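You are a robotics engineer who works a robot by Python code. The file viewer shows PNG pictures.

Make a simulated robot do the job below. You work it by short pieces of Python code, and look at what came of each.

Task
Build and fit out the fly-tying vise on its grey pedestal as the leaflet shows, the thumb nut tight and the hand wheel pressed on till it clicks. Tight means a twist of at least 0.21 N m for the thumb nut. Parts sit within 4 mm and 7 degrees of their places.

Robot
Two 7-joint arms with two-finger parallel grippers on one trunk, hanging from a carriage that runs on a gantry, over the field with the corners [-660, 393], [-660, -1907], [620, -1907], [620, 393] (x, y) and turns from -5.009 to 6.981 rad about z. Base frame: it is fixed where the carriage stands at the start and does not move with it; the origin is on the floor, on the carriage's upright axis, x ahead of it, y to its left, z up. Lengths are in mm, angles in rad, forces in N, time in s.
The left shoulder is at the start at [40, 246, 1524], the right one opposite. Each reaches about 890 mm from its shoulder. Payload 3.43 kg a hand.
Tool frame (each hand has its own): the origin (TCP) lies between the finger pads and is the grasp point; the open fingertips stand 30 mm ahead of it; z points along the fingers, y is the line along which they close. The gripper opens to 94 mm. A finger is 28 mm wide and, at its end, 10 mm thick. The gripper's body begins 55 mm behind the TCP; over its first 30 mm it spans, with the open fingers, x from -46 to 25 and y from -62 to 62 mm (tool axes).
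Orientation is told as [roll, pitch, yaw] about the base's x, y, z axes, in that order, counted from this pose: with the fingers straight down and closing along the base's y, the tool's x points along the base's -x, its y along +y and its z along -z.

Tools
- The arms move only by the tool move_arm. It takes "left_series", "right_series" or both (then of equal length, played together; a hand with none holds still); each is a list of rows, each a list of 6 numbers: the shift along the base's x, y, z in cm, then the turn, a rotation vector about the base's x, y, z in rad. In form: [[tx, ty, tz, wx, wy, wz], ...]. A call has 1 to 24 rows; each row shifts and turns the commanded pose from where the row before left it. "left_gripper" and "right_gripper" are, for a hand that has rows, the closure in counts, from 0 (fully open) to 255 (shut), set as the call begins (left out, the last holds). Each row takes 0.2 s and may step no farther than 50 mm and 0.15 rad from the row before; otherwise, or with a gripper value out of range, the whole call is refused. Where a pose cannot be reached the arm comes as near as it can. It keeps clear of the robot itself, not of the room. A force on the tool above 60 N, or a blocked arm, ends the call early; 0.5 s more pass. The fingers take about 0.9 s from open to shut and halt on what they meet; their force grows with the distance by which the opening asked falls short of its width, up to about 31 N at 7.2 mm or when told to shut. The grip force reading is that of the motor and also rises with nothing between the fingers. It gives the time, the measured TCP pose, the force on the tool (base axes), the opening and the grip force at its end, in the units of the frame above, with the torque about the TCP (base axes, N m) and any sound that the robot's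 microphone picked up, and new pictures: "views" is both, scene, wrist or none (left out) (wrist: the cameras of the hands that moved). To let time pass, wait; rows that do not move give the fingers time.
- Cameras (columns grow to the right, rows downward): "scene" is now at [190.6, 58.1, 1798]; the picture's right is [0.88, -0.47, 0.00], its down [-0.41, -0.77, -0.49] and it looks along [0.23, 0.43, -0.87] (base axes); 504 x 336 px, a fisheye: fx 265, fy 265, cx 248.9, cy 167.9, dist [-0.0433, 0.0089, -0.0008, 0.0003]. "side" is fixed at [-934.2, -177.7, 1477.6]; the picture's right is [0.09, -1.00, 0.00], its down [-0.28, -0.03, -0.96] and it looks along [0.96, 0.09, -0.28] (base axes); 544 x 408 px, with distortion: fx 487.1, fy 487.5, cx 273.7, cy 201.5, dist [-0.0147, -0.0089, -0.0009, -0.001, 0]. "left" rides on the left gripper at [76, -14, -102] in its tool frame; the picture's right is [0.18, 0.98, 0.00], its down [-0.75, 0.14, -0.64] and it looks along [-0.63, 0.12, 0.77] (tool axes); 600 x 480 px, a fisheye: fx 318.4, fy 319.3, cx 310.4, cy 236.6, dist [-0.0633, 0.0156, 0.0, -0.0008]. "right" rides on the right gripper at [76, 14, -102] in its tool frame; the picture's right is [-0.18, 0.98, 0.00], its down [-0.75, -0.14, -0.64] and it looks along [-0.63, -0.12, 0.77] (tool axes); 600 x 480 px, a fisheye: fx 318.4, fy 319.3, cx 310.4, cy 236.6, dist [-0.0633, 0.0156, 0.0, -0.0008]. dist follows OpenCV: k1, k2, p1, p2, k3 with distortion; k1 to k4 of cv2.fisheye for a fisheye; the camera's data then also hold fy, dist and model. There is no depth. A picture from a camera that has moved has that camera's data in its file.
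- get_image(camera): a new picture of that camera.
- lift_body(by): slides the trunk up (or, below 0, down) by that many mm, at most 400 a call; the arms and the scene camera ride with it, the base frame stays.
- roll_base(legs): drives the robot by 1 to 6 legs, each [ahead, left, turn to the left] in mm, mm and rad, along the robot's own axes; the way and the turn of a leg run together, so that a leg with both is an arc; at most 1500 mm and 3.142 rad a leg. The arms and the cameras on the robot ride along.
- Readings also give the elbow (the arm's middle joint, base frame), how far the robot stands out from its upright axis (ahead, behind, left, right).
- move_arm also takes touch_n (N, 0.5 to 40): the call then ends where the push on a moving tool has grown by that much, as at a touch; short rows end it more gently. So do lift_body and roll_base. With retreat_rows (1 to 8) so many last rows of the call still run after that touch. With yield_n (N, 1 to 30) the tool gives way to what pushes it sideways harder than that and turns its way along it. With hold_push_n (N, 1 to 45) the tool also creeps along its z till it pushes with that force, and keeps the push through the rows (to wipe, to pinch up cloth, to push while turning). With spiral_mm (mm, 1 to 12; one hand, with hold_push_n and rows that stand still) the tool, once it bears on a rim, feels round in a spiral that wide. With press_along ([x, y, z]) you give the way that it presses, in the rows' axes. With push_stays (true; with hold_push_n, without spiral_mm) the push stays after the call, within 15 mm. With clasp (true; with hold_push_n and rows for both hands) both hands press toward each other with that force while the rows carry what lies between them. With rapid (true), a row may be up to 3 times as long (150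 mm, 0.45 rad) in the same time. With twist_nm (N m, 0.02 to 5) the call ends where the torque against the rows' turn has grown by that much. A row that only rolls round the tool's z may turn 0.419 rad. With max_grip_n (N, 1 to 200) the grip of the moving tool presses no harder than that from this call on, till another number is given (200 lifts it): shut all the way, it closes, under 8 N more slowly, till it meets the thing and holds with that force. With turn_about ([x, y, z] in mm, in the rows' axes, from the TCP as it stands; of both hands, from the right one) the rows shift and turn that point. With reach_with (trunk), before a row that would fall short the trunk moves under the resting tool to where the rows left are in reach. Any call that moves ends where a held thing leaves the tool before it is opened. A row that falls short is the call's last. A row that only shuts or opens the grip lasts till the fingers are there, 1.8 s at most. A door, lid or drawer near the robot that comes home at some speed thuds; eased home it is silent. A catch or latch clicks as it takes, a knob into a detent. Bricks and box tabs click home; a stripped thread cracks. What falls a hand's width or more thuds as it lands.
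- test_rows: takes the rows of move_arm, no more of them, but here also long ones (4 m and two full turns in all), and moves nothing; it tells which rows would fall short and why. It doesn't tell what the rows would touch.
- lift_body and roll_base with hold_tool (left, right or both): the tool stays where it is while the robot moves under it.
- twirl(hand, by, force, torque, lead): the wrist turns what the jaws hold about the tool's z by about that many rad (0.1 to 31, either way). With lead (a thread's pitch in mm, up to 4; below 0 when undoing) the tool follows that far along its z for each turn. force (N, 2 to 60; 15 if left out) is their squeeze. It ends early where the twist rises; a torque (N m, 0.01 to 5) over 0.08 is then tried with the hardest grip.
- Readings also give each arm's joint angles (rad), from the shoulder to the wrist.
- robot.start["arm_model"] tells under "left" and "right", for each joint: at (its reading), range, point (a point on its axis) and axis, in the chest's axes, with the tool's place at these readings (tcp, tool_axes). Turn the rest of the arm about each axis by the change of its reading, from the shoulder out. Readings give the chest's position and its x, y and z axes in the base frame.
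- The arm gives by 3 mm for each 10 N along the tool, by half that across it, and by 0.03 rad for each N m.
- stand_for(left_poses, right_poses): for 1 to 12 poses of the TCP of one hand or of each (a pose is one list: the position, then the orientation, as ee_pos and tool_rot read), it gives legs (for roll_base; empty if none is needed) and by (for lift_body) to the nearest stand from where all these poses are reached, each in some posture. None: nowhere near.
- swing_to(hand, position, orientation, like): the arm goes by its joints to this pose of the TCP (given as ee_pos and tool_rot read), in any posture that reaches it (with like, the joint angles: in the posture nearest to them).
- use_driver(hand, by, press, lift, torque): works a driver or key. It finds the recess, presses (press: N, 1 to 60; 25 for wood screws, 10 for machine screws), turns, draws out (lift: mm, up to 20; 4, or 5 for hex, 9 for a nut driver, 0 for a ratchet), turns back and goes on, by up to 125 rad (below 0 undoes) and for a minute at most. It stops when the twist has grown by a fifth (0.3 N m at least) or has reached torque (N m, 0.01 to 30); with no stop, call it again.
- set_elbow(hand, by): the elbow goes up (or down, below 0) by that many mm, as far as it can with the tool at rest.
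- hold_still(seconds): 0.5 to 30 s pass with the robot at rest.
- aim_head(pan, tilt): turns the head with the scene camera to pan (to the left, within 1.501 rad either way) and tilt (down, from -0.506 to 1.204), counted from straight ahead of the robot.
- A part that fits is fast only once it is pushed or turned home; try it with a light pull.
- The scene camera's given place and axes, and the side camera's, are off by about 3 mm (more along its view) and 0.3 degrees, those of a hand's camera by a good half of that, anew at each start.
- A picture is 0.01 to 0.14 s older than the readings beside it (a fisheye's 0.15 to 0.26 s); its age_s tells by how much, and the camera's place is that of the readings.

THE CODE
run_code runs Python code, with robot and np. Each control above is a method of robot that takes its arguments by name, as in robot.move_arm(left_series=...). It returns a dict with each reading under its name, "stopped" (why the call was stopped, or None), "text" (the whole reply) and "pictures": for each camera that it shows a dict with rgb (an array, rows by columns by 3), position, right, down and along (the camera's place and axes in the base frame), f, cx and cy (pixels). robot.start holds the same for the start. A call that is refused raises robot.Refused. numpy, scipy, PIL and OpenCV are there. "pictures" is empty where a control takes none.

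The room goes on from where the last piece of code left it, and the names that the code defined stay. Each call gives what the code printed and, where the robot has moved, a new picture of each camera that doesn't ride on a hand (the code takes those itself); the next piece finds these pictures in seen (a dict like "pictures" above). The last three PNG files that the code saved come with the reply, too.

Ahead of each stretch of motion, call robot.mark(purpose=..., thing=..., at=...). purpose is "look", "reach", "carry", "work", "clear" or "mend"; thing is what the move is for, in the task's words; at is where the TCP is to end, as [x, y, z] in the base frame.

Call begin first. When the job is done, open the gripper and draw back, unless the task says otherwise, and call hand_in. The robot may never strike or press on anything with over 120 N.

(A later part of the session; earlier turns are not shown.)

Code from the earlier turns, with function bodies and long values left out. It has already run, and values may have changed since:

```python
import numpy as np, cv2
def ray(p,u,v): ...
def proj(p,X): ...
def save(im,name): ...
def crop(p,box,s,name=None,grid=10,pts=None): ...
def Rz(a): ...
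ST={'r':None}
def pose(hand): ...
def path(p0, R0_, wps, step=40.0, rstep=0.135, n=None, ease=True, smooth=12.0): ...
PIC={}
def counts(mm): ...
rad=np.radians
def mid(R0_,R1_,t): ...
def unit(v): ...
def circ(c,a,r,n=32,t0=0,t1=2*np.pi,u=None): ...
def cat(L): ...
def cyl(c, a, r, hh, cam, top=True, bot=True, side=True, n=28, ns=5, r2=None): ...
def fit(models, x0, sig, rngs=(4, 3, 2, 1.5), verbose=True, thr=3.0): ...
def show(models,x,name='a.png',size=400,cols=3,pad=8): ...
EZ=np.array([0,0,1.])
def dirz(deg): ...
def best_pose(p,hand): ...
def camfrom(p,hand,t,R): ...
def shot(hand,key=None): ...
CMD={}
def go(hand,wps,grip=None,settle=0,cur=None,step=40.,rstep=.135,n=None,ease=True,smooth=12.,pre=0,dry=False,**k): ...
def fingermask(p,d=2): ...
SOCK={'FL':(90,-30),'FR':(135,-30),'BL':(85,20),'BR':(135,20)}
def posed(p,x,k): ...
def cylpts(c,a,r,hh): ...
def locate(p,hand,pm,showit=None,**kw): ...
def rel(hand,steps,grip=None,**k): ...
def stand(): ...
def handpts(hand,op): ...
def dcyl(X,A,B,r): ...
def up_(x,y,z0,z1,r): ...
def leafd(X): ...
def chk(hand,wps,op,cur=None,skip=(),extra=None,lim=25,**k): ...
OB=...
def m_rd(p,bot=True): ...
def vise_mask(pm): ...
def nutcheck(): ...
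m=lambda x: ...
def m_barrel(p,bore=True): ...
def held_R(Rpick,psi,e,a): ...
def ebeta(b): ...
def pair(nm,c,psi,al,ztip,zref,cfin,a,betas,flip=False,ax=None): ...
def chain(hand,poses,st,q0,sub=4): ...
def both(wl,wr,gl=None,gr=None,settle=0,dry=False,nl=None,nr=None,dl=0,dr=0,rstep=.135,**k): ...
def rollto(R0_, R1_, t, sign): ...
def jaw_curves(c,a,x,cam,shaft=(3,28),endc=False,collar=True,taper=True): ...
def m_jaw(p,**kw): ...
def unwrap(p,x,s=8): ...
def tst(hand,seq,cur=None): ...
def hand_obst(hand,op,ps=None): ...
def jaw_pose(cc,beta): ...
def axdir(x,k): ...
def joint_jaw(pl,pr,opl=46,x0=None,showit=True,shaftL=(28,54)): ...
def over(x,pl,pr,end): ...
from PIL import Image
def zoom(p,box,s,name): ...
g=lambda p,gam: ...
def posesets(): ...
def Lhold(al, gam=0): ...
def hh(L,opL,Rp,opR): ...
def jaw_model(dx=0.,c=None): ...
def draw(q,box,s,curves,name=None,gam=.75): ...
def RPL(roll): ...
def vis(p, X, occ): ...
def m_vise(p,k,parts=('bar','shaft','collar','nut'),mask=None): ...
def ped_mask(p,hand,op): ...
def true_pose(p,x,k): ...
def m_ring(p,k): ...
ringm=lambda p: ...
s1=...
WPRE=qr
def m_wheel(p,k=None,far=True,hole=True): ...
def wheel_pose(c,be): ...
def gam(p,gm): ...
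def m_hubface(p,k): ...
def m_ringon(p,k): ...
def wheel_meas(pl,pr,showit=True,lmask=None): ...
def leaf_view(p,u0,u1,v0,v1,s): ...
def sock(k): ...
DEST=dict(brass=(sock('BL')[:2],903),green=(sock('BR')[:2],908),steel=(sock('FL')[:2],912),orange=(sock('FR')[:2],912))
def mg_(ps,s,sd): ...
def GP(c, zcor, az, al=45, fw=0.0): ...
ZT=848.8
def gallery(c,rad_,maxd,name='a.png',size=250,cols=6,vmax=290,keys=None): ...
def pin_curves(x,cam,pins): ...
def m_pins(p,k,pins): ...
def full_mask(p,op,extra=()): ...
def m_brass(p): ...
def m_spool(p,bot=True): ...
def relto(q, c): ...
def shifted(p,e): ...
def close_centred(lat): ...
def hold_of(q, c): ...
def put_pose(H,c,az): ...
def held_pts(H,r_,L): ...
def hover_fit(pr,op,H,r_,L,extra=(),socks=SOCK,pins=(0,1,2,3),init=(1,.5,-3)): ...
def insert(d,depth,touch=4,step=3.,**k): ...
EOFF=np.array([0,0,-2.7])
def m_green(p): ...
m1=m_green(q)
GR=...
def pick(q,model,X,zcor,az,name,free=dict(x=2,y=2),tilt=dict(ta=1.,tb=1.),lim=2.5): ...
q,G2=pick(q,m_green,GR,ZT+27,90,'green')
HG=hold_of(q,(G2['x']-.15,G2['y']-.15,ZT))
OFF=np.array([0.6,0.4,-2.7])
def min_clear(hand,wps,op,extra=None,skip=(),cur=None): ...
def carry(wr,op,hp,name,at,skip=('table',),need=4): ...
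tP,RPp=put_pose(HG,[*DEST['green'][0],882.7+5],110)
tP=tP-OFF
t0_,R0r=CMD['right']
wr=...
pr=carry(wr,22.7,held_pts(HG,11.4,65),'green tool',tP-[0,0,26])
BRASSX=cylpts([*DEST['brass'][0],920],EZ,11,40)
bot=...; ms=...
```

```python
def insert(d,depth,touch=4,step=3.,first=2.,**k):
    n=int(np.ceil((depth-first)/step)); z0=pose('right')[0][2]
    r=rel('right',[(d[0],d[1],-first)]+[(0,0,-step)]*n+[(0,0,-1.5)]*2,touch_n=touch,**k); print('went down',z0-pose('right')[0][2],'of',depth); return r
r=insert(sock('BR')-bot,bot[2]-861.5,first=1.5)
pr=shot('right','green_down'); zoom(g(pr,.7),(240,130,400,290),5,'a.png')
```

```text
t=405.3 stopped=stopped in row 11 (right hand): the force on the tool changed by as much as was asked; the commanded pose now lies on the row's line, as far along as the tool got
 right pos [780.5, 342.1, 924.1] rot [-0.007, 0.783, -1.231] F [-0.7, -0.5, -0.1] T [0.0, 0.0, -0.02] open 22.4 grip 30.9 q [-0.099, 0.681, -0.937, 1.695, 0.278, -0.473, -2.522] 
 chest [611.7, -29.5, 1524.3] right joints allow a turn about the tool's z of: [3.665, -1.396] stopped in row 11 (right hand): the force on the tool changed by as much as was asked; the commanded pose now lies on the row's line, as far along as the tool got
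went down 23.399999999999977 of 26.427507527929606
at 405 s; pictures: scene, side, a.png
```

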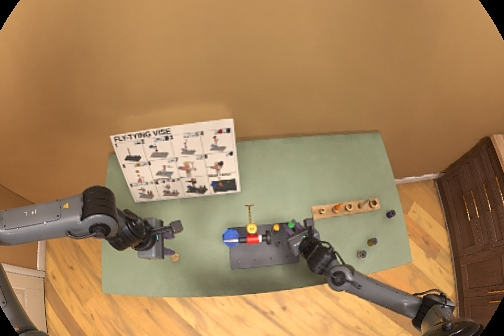

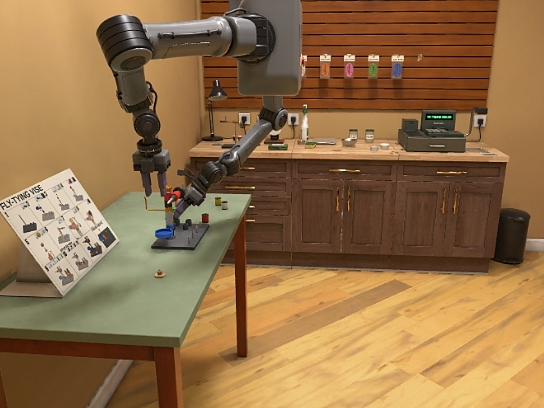

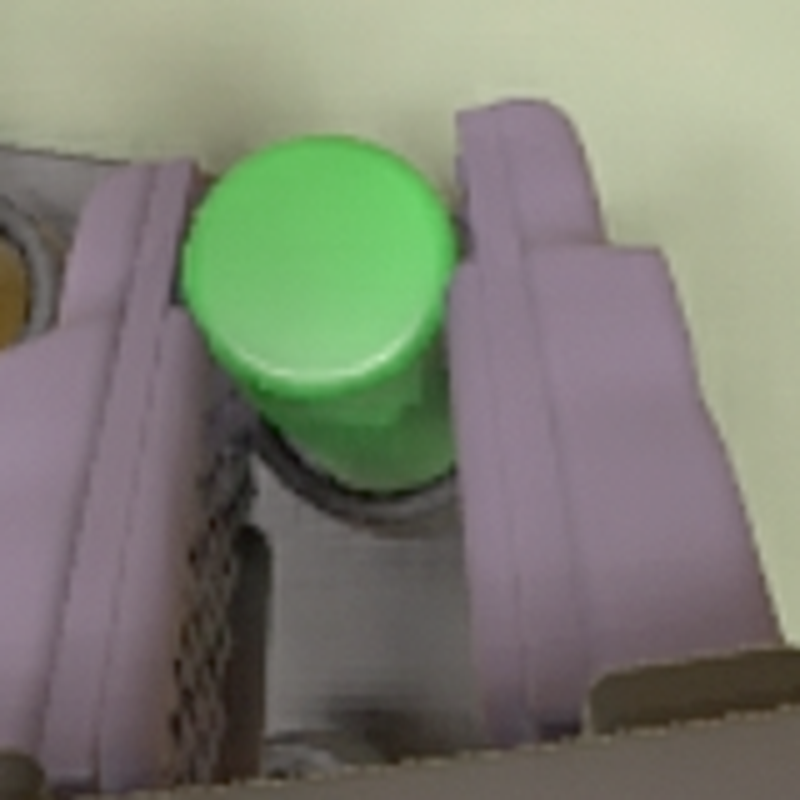

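```python
OB['green']=up_(*DEST['green'][0],861.5,927,11.4)
def next_item(prev,op_rel,name,c,zcor,az,op,via,backd=36,pred=40,need=3.5):
    t0_,R0r=CMD['right']; back=(t0_-R0r[:,2]*backd,R0r,20)
    tG,RG_=GP(c,zcor,az); tG=tG-OFF; preG=tG-RG_[:,2]*pred
    wr=[(np.array(p_,float),mid(R0r,RG_,t)) for p_,t in via]+[(preG,RG_,30)]
    chk('right',[back],op_rel,lim=15,skip=('table',)); chk('right',wr+[(tG,RG_)],op,lim=25,skip=('table',),cur=back[:2])
    t_=tst('right',[w[:2] for w in [back]+wr]+[(tG,RG_)]); print(t_)
    if 'every row' not in t_ or min(min_clear('right',[back],op_rel,skip=('table',)),min_clear('right',wr,op,skip=('table',),cur=back[:2]))<need: print('NOT MOVED'); return None,None
    robot.mark(purpose='clear',thing=prev,at=[float(a) for a in back[0].round(1)])
    go('right',[back],grip=counts(op_rel),pre=3); pb=shot('right',prev.split()[0]+'_free')
    robot.mark(purpose='reach',thing=name,at=[float(a) for a in tG.round(1)])
    go('right',wr,grip=counts(op),settle=2); pr=shot('right',name.split()[0]+'_pre')
    Image.fromarray(g(pr,.8)['rgb']).resize((1200,960),Image.LANCZOS).save('r.png'); zoom(g(pb,.8),(180,60,440,290),3.5,'b.png')
    return pb,pr
pb,pr=next_item('green tool',33,'steel tool',(1074.6,401.9),887,105,30,[((870,315,975),.3),((1030,335,975),.9)])
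```

```text
clearance {'socks': (10.0, 'finger', 0.0), 'brass': (10.8, 'finger', 0.0), 'green': (4.0, 'finger', 0.3)}
clearance {'green': (8.4, 'finger', 0.3), 'steel': (3.9, 'finger', 9.3), 'racks': (12.7, 'finger', 11.0)}
every row is in reach
t=407.2 stopped=None
 right pos [789.0, 317.1, 948.9] rot [-0.012, 0.776, -1.234] F [-0.9, 0.0, -0.7] T [-0.01, -0.03, -0.01] open 33.6 grip 0.1 q [-0.159, 0.763, -0.932, 1.827, 0.309, -0.517, -2.52] 
 chest [611.6, -29.4, 1524.4] right joints allow a turn about the tool's z of: [4.189, -0.698]
 read-cmd [-0.2  -1.14 -0.72] [-0.45  0.06  0.03]
t=409.7 stopped=None
 right pos [1082.4, 362.4, 947.5] rot [-0.006, 0.781, -1.309] F [0.4, -1.2, 0.7] T [0.0, -0.01, 0.01] open 29.5 grip 0.1 q [-0.159, 1.157, -0.763, 1.482, 0.098, 0.016, -2.07] 
 chest [611.7, -29.5, 1524.4] right joints allow a turn about the tool's z of: [6.283, -1.047]
 read-cmd [-1.85 -0.85 -1.6 ] [-0.31  0.17  0.24]
at 410 s; pictures: scene, side, r.png, b.png
```

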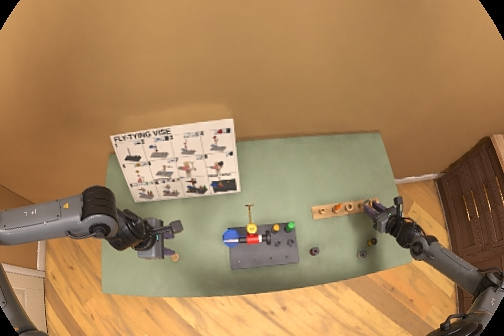

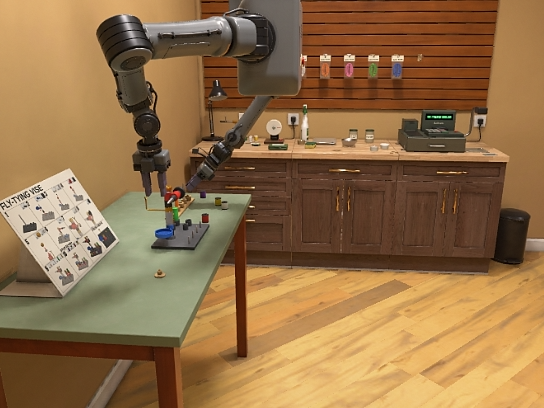

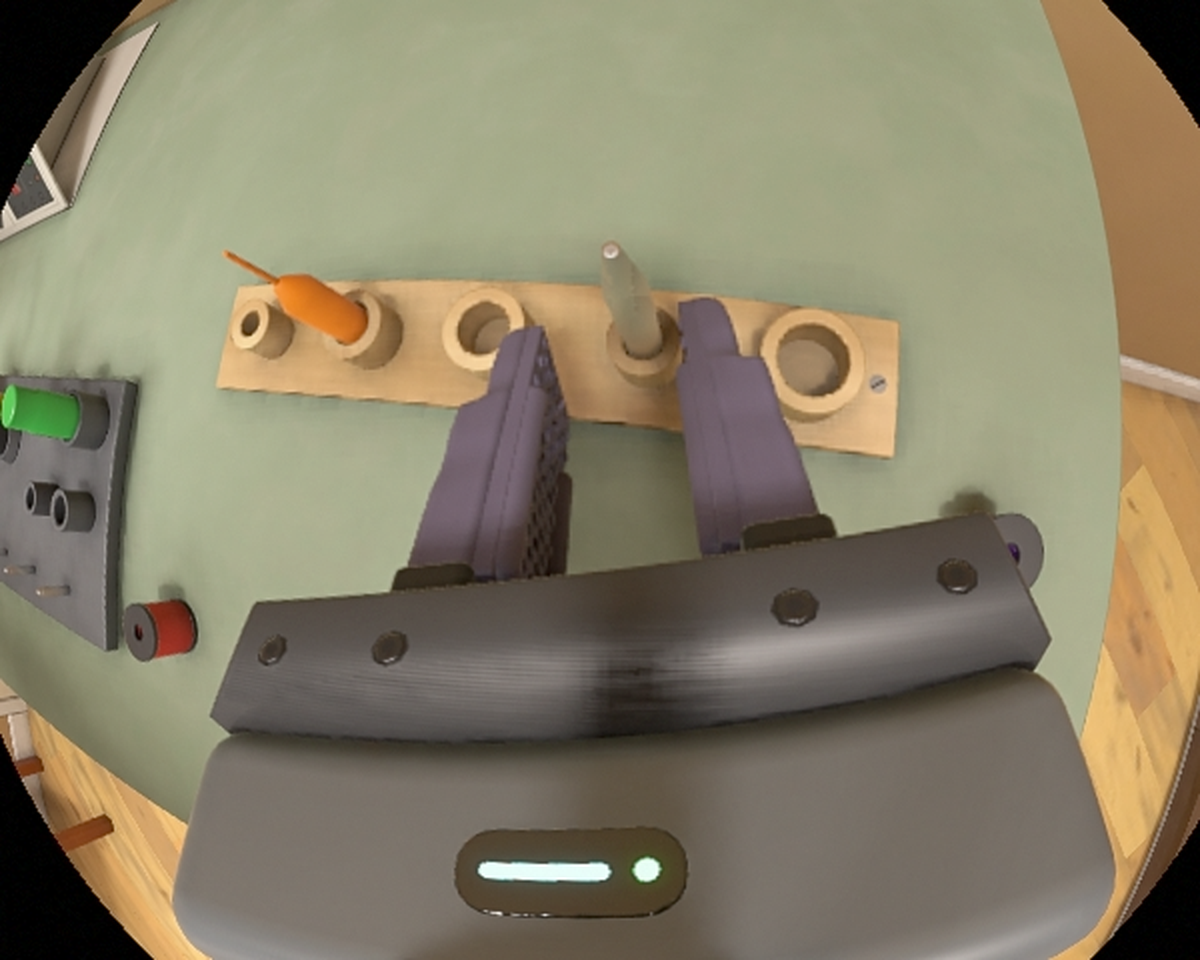

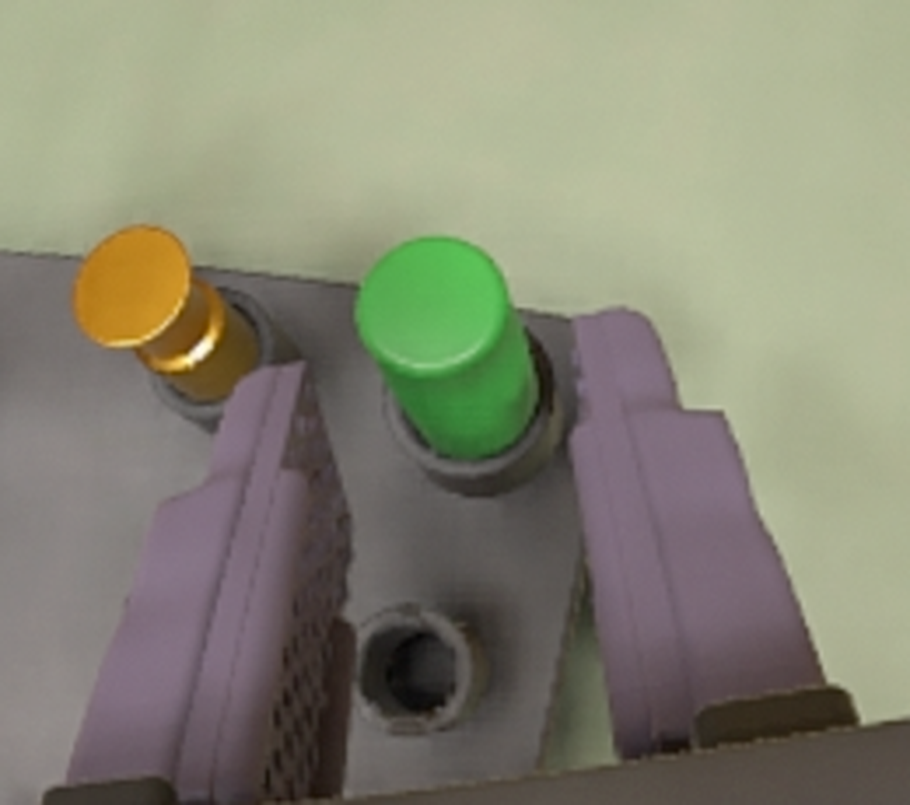

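```python
def cg(p,box,s): return crop(g(p,.9),box,s,grid=10)
A_=cg(pr,(285,110,350,205),9); B_=cg(WPRE,(440,0,505,105),8); C_=cg(pr,(105,115,210,195),7); D_=cg(WPRE,(300,0,365,120),7)
def pad(im,hh): return np.vstack([im,np.zeros((hh-im.shape[0],im.shape[1],3),np.uint8)])
save(np.hstack([pad(A_,860),pad(B_,860)]),'a.png'); save(np.hstack([pad(C_,860),pad(D_,860)]),'b.png')
qr=locate(pr,'right',full_mask(shifted(pr,EOFF),30),boss=False,stem=None,socks={k:SOCK[k] for k in ('FL','FR')})
```

```text
Ex=-0.16(0.45) Ey=-0.41(0.39) Ez=0.01(0.45) Ea=-0.03(0.06) Eb=-0.00(0.06) Ec=0.02(0.05) | n=144 med=0.30
at 410 s; pictures: a.png, b.png
```

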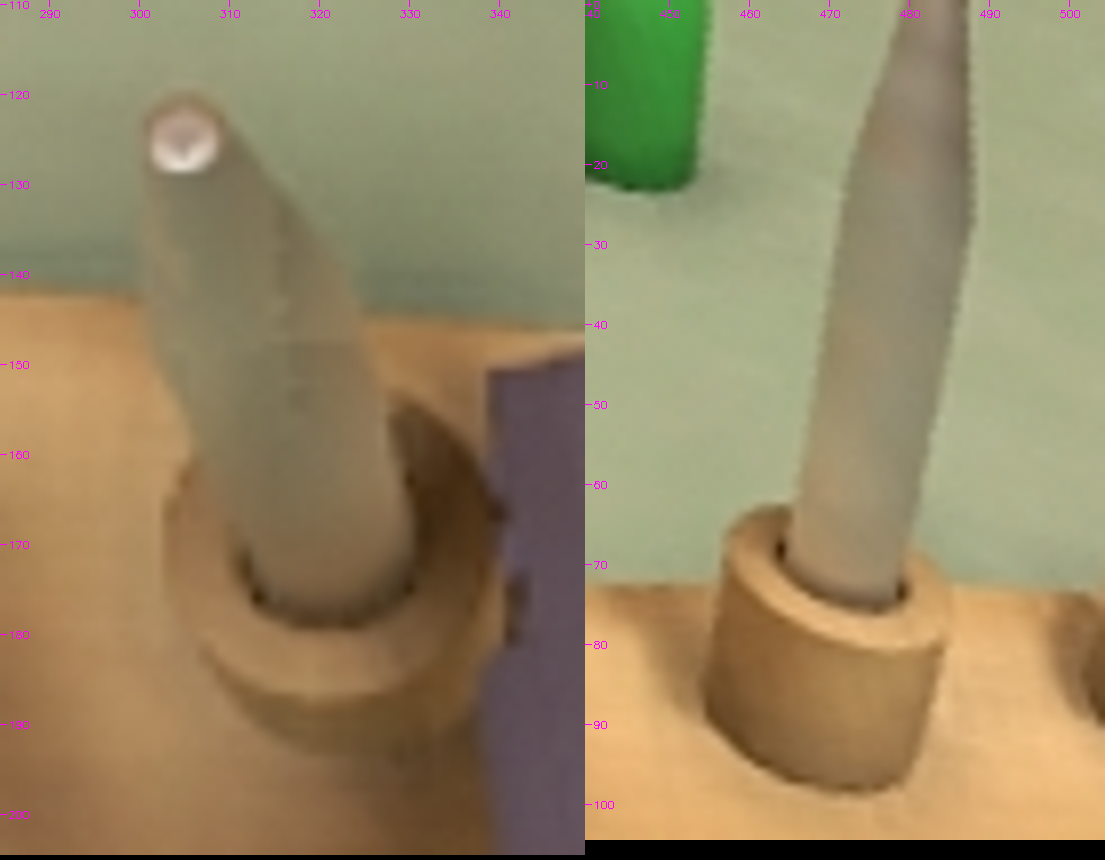

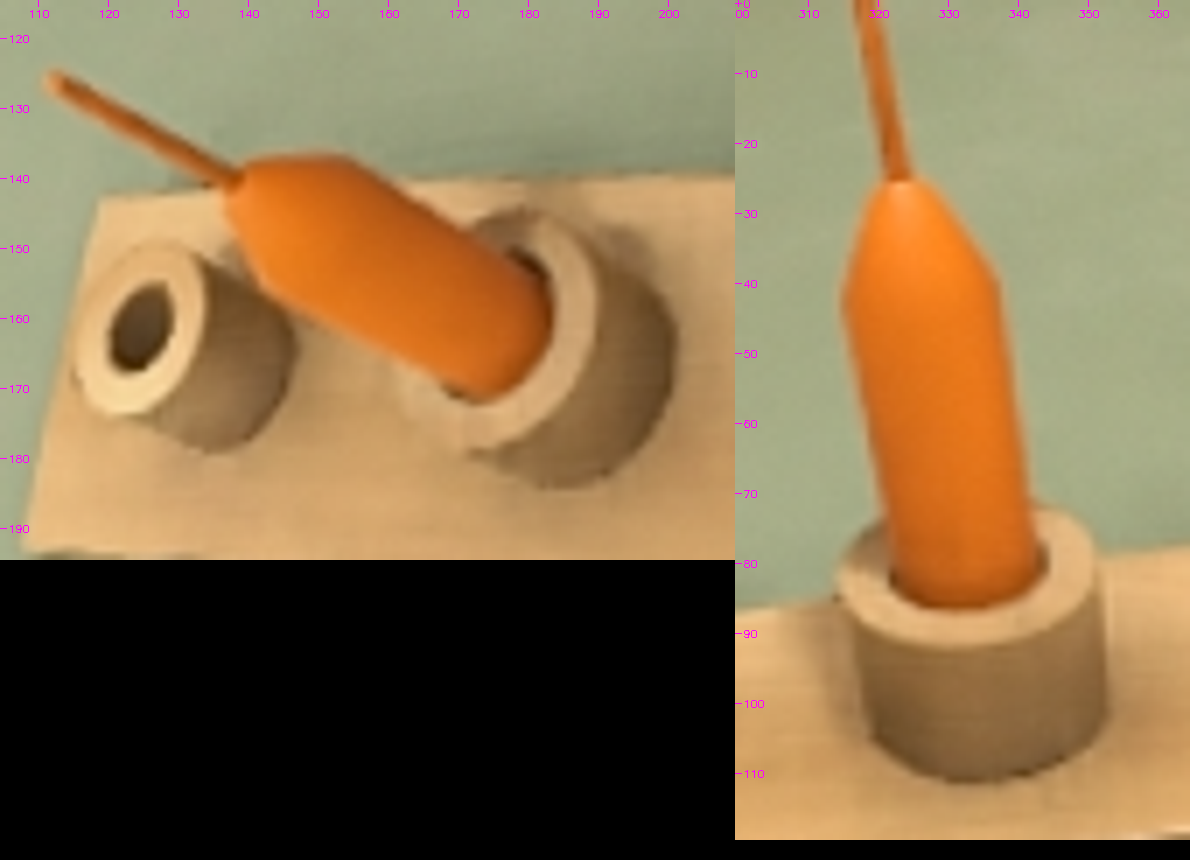

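```python
def T3(obs):
    A=np.zeros((3,3)); b=np.zeros(3)
    for p,(u,v) in obs:
        d=unit(np.ravel(ray(p,u,v))); P=np.eye(3)-np.outer(d,d); A+=P; b+=P@p['position']
    return np.linalg.solve(A,b)
print('steel sock',T3([(qr,(320,171)),(WPRE,(470.5,71.5))]),'orange sock',T3([(qr,(176,161.5)),(WPRE,(332,81.5))]),'orange top',T3([(qr,(138.5,141)),(WPRE,(322.5,26))]))
def m_tool(p,tip=True,socket=True,sides=True,k=None):
    def f(x):
        q=posed(p,x,k) if k else p
        cam=p['position']; c=np.array([x['x'],x['y'],x['z0']]); a=unit([x['ta']/57.3,x['tb']/57.3,1]); L=[]
        if sides: L.append(cyl(c+a*x['hs'],a,x['r'],x['hs']-26,cam,top=False,bot=False,ns=10))
        if tip: L.append(circ(c+a*x['H'],a,x['rf'],12))
        if socket:
            s=np.array([x['kx'],x['ky'],x['kz']]); d=cam-s; u=unit(d*[1,1,0])
            L+=[circ(s,EZ,x['kr'],20,-2.0,2.0,u=u),circ(s,EZ,x['ki'],8,-1.2,1.2,u=u),circ(s-EZ*x['kh'],EZ,x['kr'],12,-1.2,1.2,u=u)]
        return (q,*cat(L))
    return f
s1=T3([(qr,(320,171)),(WPRE,(470.5,71.5))]); s2=T3([(qr,(176,161.5)),(WPRE,(332,81.5))])
qf=fingermask(dict(qr),1)
ms=[m_tool(qf),m_tool(WPRE,tip=False)]
STL=fit(ms,dict(x=s1[0],y=s1[1],z0=857.,ta=0,tb=0,hs=62.,r=5.5,H=92.,rf=1.9,kx=s1[0],ky=s1[1],kz=s1[2],kr=10.,ki=6.3,kh=20.),dict(x=1,y=1,ta=.5,tb=.5,r=.5,H=3,rf=.4,kx=1,ky=1,kz=1.5,kr=.7,ki=.5,kh=2),rngs=(4,3,2,1.5),thr=1.5)
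ms2=[m_tool(qf,tip=False),m_tool(WPRE,tip=False)]
ORG=fit(ms2,dict(x=s2[0],y=s2[1],z0=857.,ta=0,tb=0,hs=54.,r=7.,H=92.,rf=1.,kx=s2[0],ky=s2[1],kz=s2[2],kr=11.7,ki=7.7,kh=20.),dict(x=1,y=1,ta=.5,tb=.5,r=.5,kx=1,ky=1,kz=1.5,kr=.7,ki=.5,kh=2),rngs=(4,3,2,1.5),thr=1.5)
save(np.vstack([show(ms,STL,None,size=500),show(ms2,ORG,None,size=500)]),'a.png')
tt=[(np.linalg.norm(proj(qr,np.array([[ORG['x'],ORG['y'],z]]))[0]-[111.5,125.5]),z) for z in np.arange(930,970,.5)]; print('needle tip',min(tt))
```

```text
Traceback (most recent call last):
  File "code161", line 6, in <module>
    print('steel sock',T3([(qr,(320,171)),(WPRE,(470.5,71.5))]),'orange sock',T3([(qr,(176,161.5)),(WPRE,(332,81.5))]),'orange top',T3([(qr,(138.5,141)),(WPRE,(322.5,26))]))
                       ~~^^^^^^^^^^^^^^^^^^^^^^^^^^^^^^^^^^^^^^
  File "code161", line 4, in T3
    d=unit(np.ravel(ray(p,u,v))); P=np.eye(3)-np.outer(d,d); A+=P; b+=P@p['position']
                                    ~~~~~~~~~^~~~~~~~~~~~~~
ValueError: operands could not be broadcast together with shapes (3,3) (6,6)
at 410 s; pictures: none, as the robot has not moved
```

```python
def T3(obs):
    A=np.zeros((3,3)); b=np.zeros(3)
    for p,(u,v) in obs:
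        d=unit(np.ravel(ray(p,u,v))[3:]); P=np.eye(3)-np.outer(d,d); A+=P; b+=P@p['position']
    return np.linalg.solve(A,b)
print('steel sock',T3([(qr,(320,171)),(WPRE,(470.5,71.5))]),'orange sock',T3([(qr,(176,161.5)),(WPRE,(332,81.5))]),'orange top',T3([(qr,(138.5,141)),(WPRE,(322.5,26))]))
def m_tool(p,tip=True,socket=True,sides=True,k=None):
    def f(x):
        q=posed(p,x,k) if k else p
        cam=p['position']; c=np.array([x['x'],x['y'],x['z0']]); a=unit([x['ta']/57.3,x['tb']/57.3,1]); L=[]
        if sides: L.append(cyl(c+a*x['hs'],a,x['r'],x['hs']-26,cam,top=False,bot=False,ns=10))
        if tip: L.append(circ(c+a*x['H'],a,x['rf'],12))
        if socket:
            s=np.array([x['kx'],x['ky'],x['kz']]); d=cam-s; u=unit(d*[1,1,0])
            L+=[circ(s,EZ,x['kr'],20,-2.0,2.0,u=u),circ(s,EZ,x['ki'],8,-1.2,1.2,u=u),circ(s-EZ*x['kh'],EZ,x['kr'],12,-1.2,1.2,u=u)]
        return (q,*cat(L))
    return f
s1=T3([(qr,(320,171)),(WPRE,(470.5,71.5))]); s2=T3([(qr,(176,161.5)),(WPRE,(332,81.5))])
qf=fingermask(dict(qr),1)
ms=[m_tool(qf),m_tool(WPRE,tip=False)]
STL=fit(ms,dict(x=s1[0],y=s1[1],z0=857.,ta=0,tb=0,hs=62.,r=5.5,H=92.,rf=1.9,kx=s1[0],ky=s1[1],kz=s1[2],kr=10.,ki=6.3,kh=20.),dict(x=1,y=1,ta=.5,tb=.5,r=.5,H=3,rf=.4,kx=1,ky=1,kz=1.5,kr=.7,ki=.5,kh=2),rngs=(4,3,2,1.5),thr=1.5)
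ms2=[m_tool(qf,tip=False),m_tool(WPRE,tip=False)]
ORG=fit(ms2,dict(x=s2[0],y=s2[1],z0=857.,ta=0,tb=0,hs=54.,r=7.,H=92.,rf=1.,kx=s2[0],ky=s2[1],kz=s2[2],kr=11.7,ki=7.7,kh=20.),dict(x=1,y=1,ta=.5,tb=.5,r=.5,kx=1,ky=1,kz=1.5,kr=.7,ki=.5,kh=2),rngs=(4,3,2,1.5),thr=1.5)
save(np.vstack([show(ms,STL,None,size=500),show(ms2,ORG,None,size=500)]),'a.png')
tt=[(np.linalg.norm(proj(qr,np.array([[ORG['x'],ORG['y'],z]]))[0]-[111.5,125.5]),z) for z in np.arange(930,970,.5)]; print('needle tip',min(tt))
```

```text
steel sock [1073.96  401.61  874.89] orange sock [964.49 402.58 874.16] orange top [964.7  402.2  923.09]
x=1075.05(0.17) y=401.70(0.30) ta=0.13(0.18) tb=-0.11(0.33) r=5.93(0.06) H=90.86(0.63) rf=1.57(0.05) kx=1074.99(0.10) ky=402.41(0.12) kz=874.47(0.16) kr=11.60(0.09) ki=6.54(0.14) kh=19.84(0.22) | n=130 med=0.17
x=965.48(0.25) y=402.18(0.29) ta=0.14(0.35) tb=-0.30(0.39) r=7.31(0.05) kx=964.33(0.10) ky=402.27(0.14) kz=874.49(0.23) kr=12.32(0.11) ki=7.15(0.18) kh=20.07(0.25) | n=115 med=0.23
needle tip (np.float64(0.2525754849108025), np.float64(953.0))
at 410 s; pictures: a.png
```

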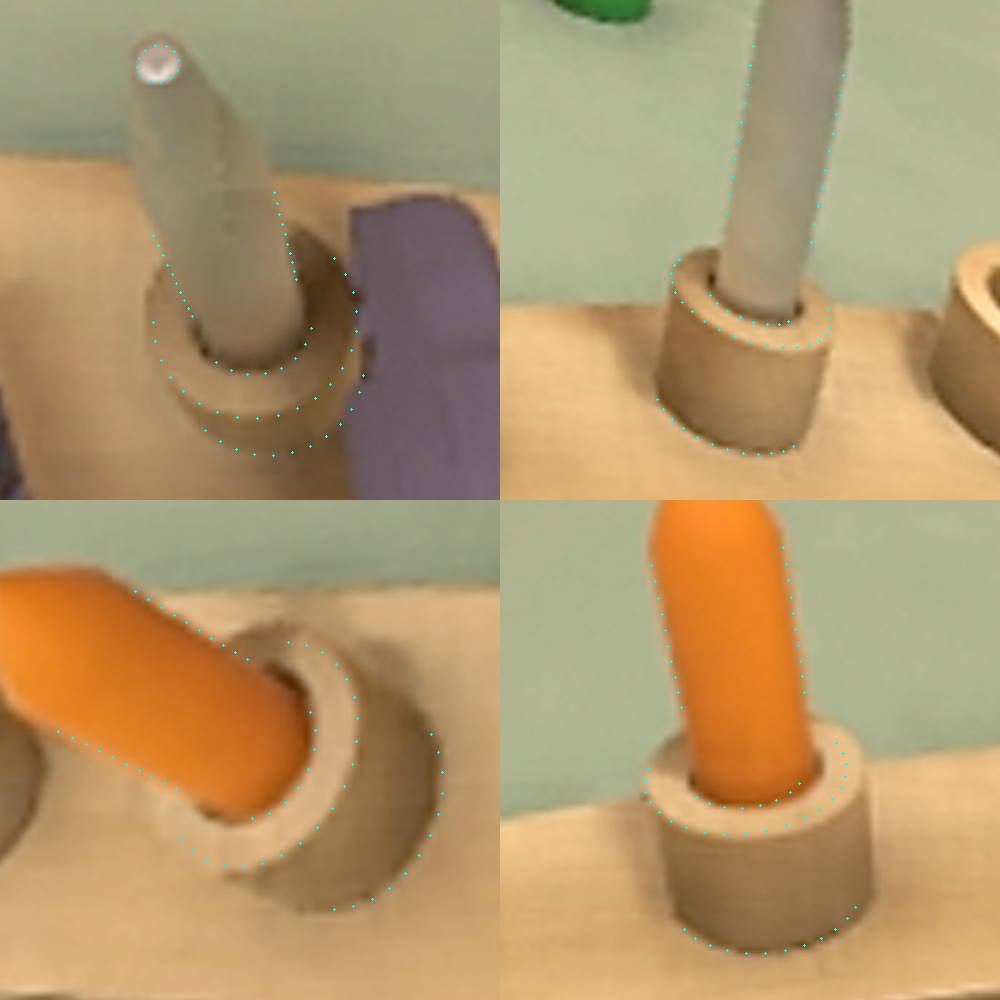

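```python
ZR=854.6
STL.update(z0=ZR,H=93.3,hs=62.,ta=0,tb=0,x=1075.2,y=401.6)
q,S2=pick(qr,lambda p:m_tool(p,socket=False),STL,ZR+28.5,105,'steel',tilt={})
```

```text
t=411.0 stopped=None
 right pos [1078.6, 391.1, 914.1] rot [-0.005, 0.784, -1.313] F [0.3, -0.4, -0.5] T [0.01, -0.03, -0.01] open 29.5 grip 0.1 q [-0.03, 1.021, -0.792, 1.302, 0.023, 0.063, -2.136] 
 chest [611.7, -29.5, 1524.4] right joints allow a turn about the tool's z of: [6.283, -1.047]
 read-cmd [-1.09 -1.11 -1.63] [-0.13  0.18 -0.03]
x=1076.09(0.05) y=401.74(0.06) | n=32 med=0.32
before closing 0.08 -0.61 880.3
t=412.6 stopped=None
 right pos [1078.3, 390.9, 914.2] rot [-0.007, 0.784, -1.313] F [-0.4, -0.5, 0.8] T [0.0, 0.04, 0.01] open 10.5 grip 31.2 q [-0.031, 1.021, -0.792, 1.302, 0.023, 0.063, -2.136] 
 chest [611.6, -29.5, 1524.4] right joints allow a turn about the tool's z of: [6.283, -1.047]
x=1075.67(0.10) y=403.59(0.13) | n=16 med=0.36
held (0.55, 1.41, 880.3)
at 413 s; pictures: scene, side, a.png
```

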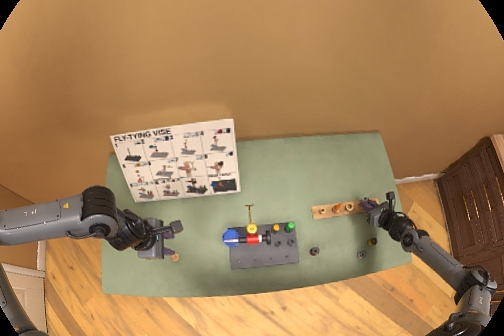

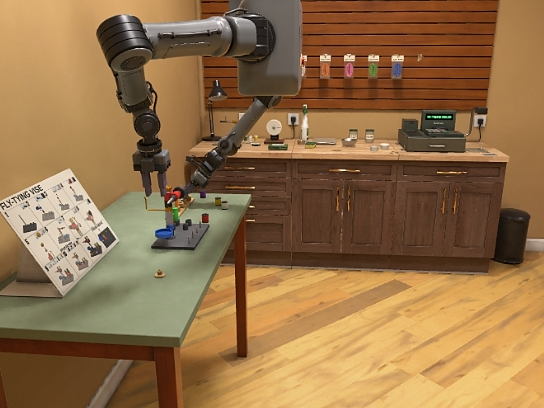

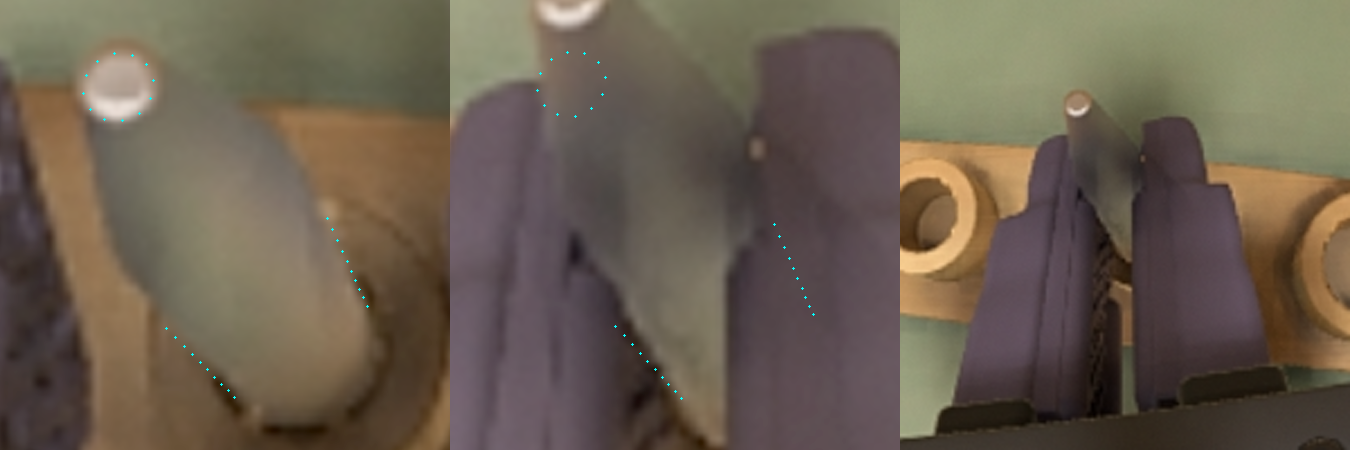

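```python
pa=PIC['steel_at']; pi_=PIC['steel_in']
save(np.hstack([crop(g(pa,.7),(280,125,345,235),8,grid=10),crop(g(pi_,.7),(280,125,345,235),8,grid=10)]),'a.png')
print(ST['r']['right_wrist_force'],ST['r']['right_wrist_torque'])
```

```text
[-0.4, -0.5, 0.8] [0.0, 0.04, 0.01]
at 413 s; pictures: a.png
```

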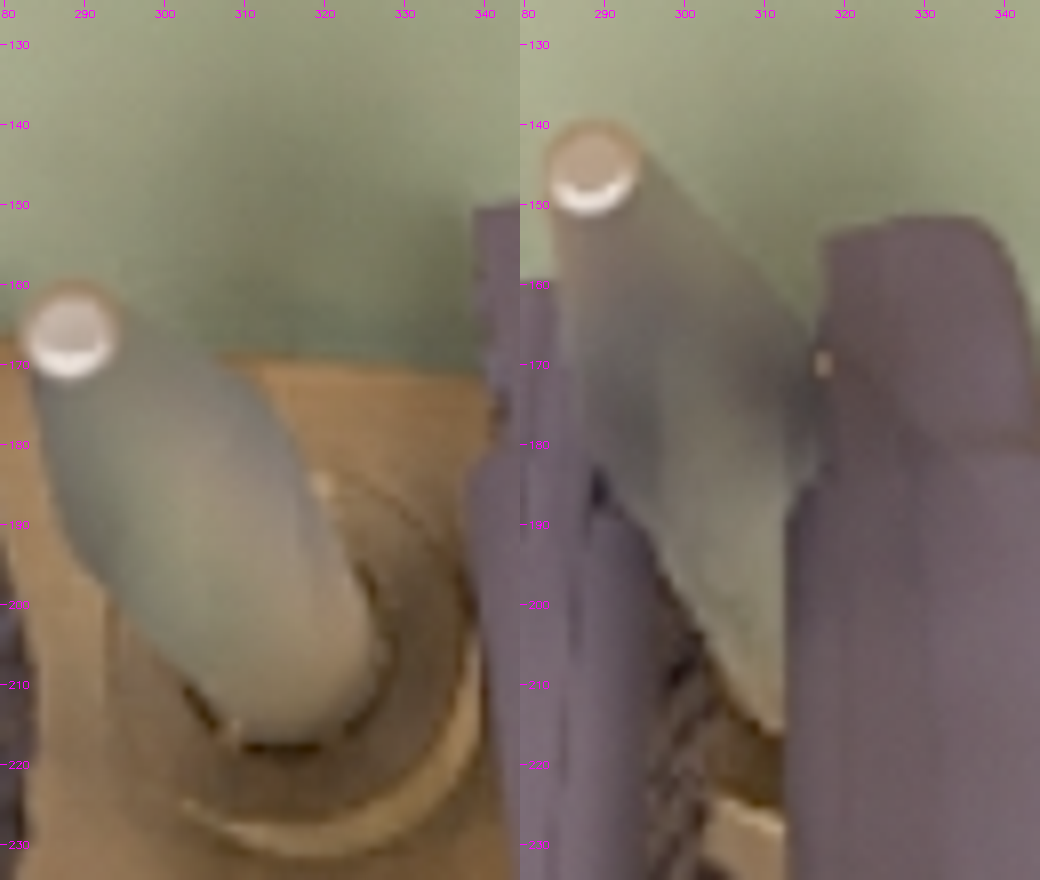

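```python
qa=shifted(camfrom(pa,'right',*best_pose(pa,'right')),EOFF); qi=q
def onplane(p,u,v,z):
    d=np.ravel(ray(p,u,v))[3:]; return p['position']+d*(z-p['position'][2])/d[2]
ta_=qa['R'].T@(onplane(qa,288.4,165.9,947.9)-qa['t']); ti_=qi['R'].T@(onplane(qi,288.7,145.4,947.8)-qi['t']); print(ta_,ti_)
tip0=qi['t']+qi['R']@ta_; tip1=qi['t']+qi['R']@ti_; fwd=dirz(105)
b1=tip0-EZ*93.3-fwd*0.3; ax1=unit(tip1-b1); print('tip moved',tip1-tip0,'axis',ax1,np.degrees(np.arccos(ax1[2])))
HS=dict(c=qi['R'].T@(b1-qi['t']),a=qi['R'].T@ax1); OB.pop('steel',None)
robot.mark(purpose='carry',thing='steel tool',at=[738,294,919])
c0=CMD['right']
r=go('right',[(c0[0]+ax1*40,c0[1],12)],settle=2)
pr=shot('right','steel_up')
save(np.hstack([crop(g(pi_,.7),(275,115,345,240),7,grid=10),crop(g(pr,.7),(275,115,345,240),7,grid=10)]),'a.png')
```

```text
[ 33.5   -0.06 -18.16] [ 38.     0.74 -13.44]
tip moved [-0.92  6.5  -0.16] axis [-0.01  0.07  1.  ] 4.216360474117386
t=414.1 stopped=None
 right pos [1079.0, 393.9, 956.1] rot [-0.006, 0.783, -1.31] F [0.0, 0.5, -0.3] T [-0.03, 0.01, 0.01] open 10.5 grip 31.5 q [-0.072, 1.133, -0.763, 1.459, 0.019, -0.005, -2.072] 
 chest [611.7, -29.5, 1524.4] right joints allow a turn about the tool's z of: [6.283, -1.047]
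 read-cmd [-0.27 -1.22  0.48] [-0.2   0.2   0.19]
at 414 s; pictures: scene, side, a.png
```

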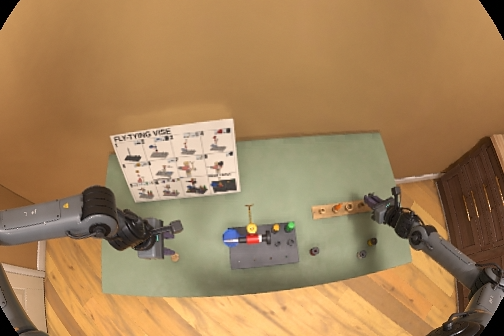

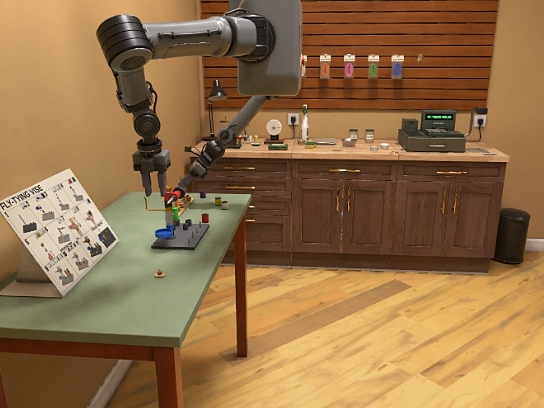

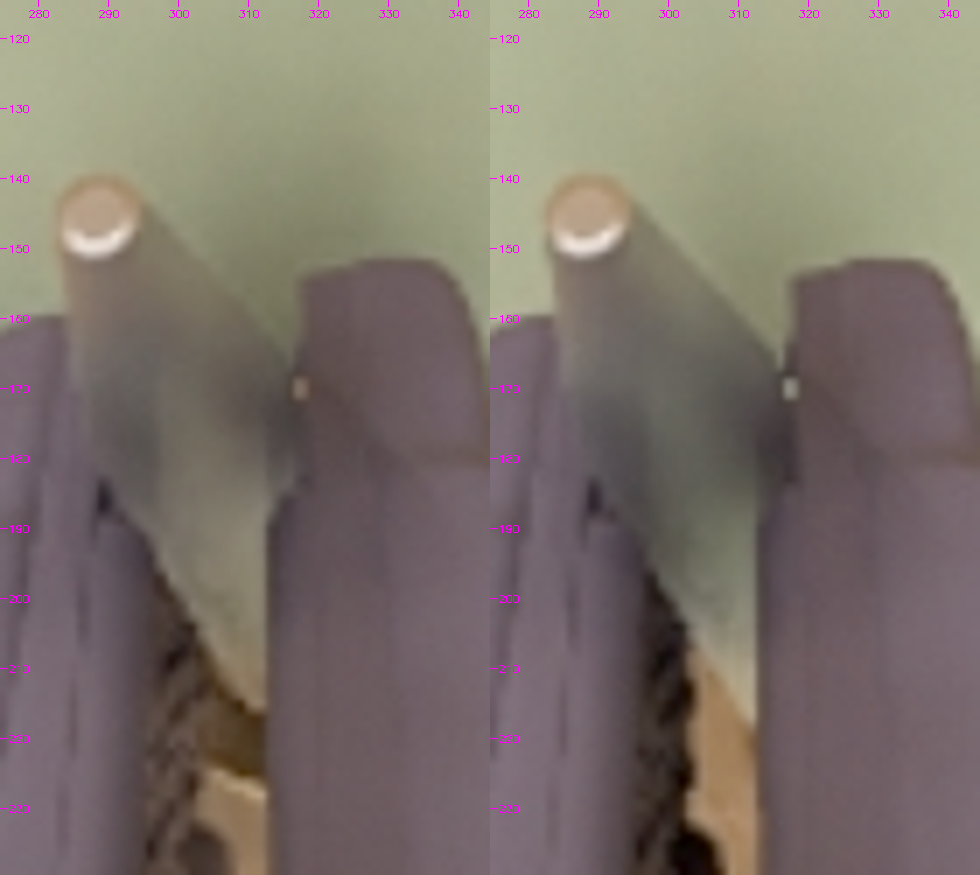

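```python
def tool_frame(p,hand='right'):   # the picture with its camera given in the tool's frame
    q=camfrom(p,hand,np.zeros(3),np.eye(3)); q.pop('mask',None); return q
def m_sock(p):
    def f(x):
        s=np.array([x['kx'],x['ky'],x['kz']]); u=unit((p['position']-s)*[1,1,0])
        return (p,*cat([circ(s,EZ,x['kr'],24,-2.2,2.2,u=u),circ(s,EZ,x['ki'],8,-1.0,1.0,u=u)]))
    return f
m0=m_sock(fingermask(gam(qa,.6),1)); K_=fit([m0],dict(STL,kx=1076.1,ky=402.4),dict(kx=1,ky=1,ki=.3),rngs=(3,2,1.5),thr=1)
kc=qa['R'].T@(np.array([K_['kx'],K_['ky'],ZR])-qa['t']); upv=qa['R'].T@EZ; fwv=qa['R'].T@fwd; print('socket floor centre in hand',kc,'first estimate',HS['c'],'diff lat/fwd',(HS['c']-kc)[1],(HS['c']-kc)@fwv)
pt=tool_frame(PIC['steel_up']); tipH=ti_+[0,-0.15,0]
out=[]
for lat,fw in [(0,-.6),(-.6,-.3),(.6,-.3),(0,.4)]:
    b=kc+[0,lat,0]+fwv*fw+upv*.3; a=unit(tipH-b)
    out.append(draw(pt,(280,170,330,235),9,[(cyl(b+a*62,a,5.93,62,pt['position'],top=False,ns=25,n=40)[0],(0,255,255))],gam=.6))
save(np.hstack(out),'a.png'); show([m0],K_,'b.png')
```

```text
kx=1075.97(0.13) ky=403.33(0.10) ki=6.56(0.14) | n=31 med=0.50
socket floor centre in hand [-31.44   0.45  48.83] first estimate [-32.62   0.37  47.66] diff lat/fwd -0.07797837262592539 -1.6633700351117344
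at 414 s; pictures: a.png, b.png
```

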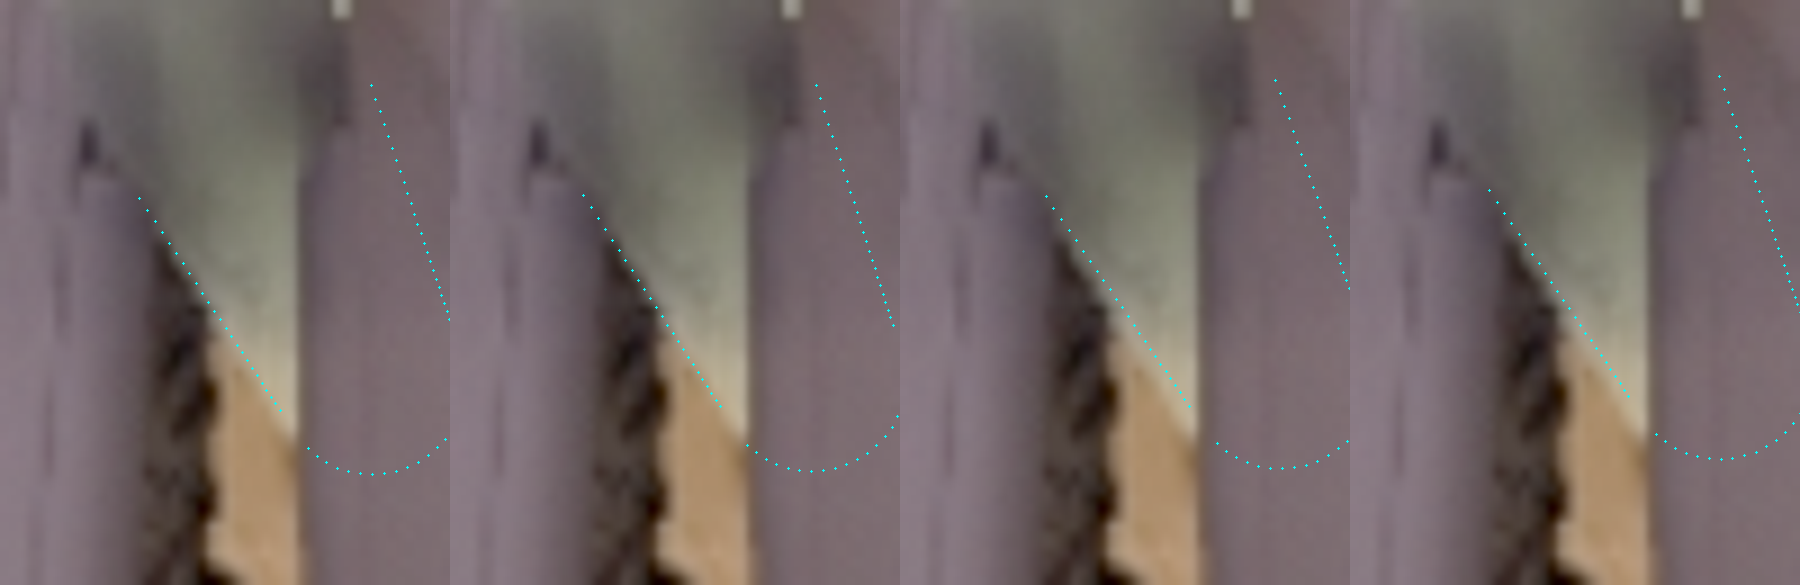

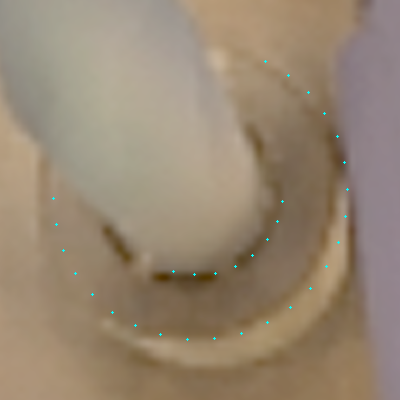

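```python
b=kc+[0,-.3,0]-fwv*.85+upv*.3; HS=dict(c=b,a=unit(tipH-b)); print(HS,np.degrees(np.arccos(HS['a']@upv)))
OB['orange']=lambda X:np.minimum(dcyl(X,[965,402.3,855],[965,402.3,924],7.5),dcyl(X,[965,402.3,855],[965,402.3,955],1.5))
def put_pose(H,c,az):
    e0=unit(EZ-H['a']*H['a'][2]); F0=np.array([e0,np.cross(H['a'],e0),H['a']]).T
    R=Rz(rad(az))@F0.T; return np.array(c,float)-R@H['c'],R
OFF=np.array([0.,-0.3,-2.7])
tP,RPp=put_pose(HS,[*DEST['steel'][0],882.7+5],135); tP=tP-OFF; t0_,R0r=CMD['right']
wr=[(np.array([1010,325,968.]),mid(R0r,RPp,.25)),(np.array([800,270,968.]),RPp),(tP+[8,-6,12],RPp,30),(tP,RPp,15)]
pr=carry(wr,10.5,held_pts(HS,6,93),'steel tool',tP-[0,0,26])
GREENX=cylpts([*DEST['green'][0],927],EZ,12,46)
if pr is not None:
    qr,x,ms=hover_fit(pr,10.5,HS,6,93,extra=[BRASSX,GREENX],init=(0,0,-2.6))
    bot=qr['t']+qr['R']@HS['c']; ax_=qr['R']@HS['a']; print('bottom',bot,'socket',sock('FL'),'axis',ax_)
    im1=draw(qr,(265,130,355,250),800/120,[(circ(bot+ax_,ax_,5.9,30)[0],(255,255,0)),(circ(bot+ax_*93,ax_,1.6,16)[0],(0,255,255)),(circ(sock('FL'),EZ,9.8,40)[0],(255,0,255))],gam=.6)
    save(np.hstack([show(ms[:1],x,None,size=800),im1]),'a.png')
```

```text
{'c': array([-31.83,   0.15,  48.02]), 'a': array([ 0.75,  0.  , -0.66])} 3.7422000165171876
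clearance {'racks': (20.8, 'held', 0.0), 'socks': (7.4, 'held', 12.0), 'brass': (23.8, 'finger', 12.0)}
every row is in reach
t=417.0 stopped=None
 right pos [741.6, 290.9, 944.4] rot [0.013, 0.847, -0.77] F [0.5, -0.3, 0.2] T [-0.01, -0.02, -0.02] open 10.5 grip 31.5 q [-0.089, 0.81, -0.995, 1.789, 0.061, -0.264, -2.67] 
 chest [611.7, -29.5, 1524.5] right joints allow a turn about the tool's z of: [5.585, -0.524]
 read-cmd [ 0.69 -0.82 -1.62] [ 0.07 -0.24  0.08]
Ex=1.43(0.30) Ey=-1.16(0.32) Ez=-0.72(0.25) Ea=0.03(0.08) Eb=0.06(0.08) Ec=0.04(0.04) | n=92 med=0.15
bottom [733.02 300.75 887.43] socket [730.53 302.29 882.69] axis [-0. -0.  1.]
at 417 s; pictures: scene, side, a.png
```

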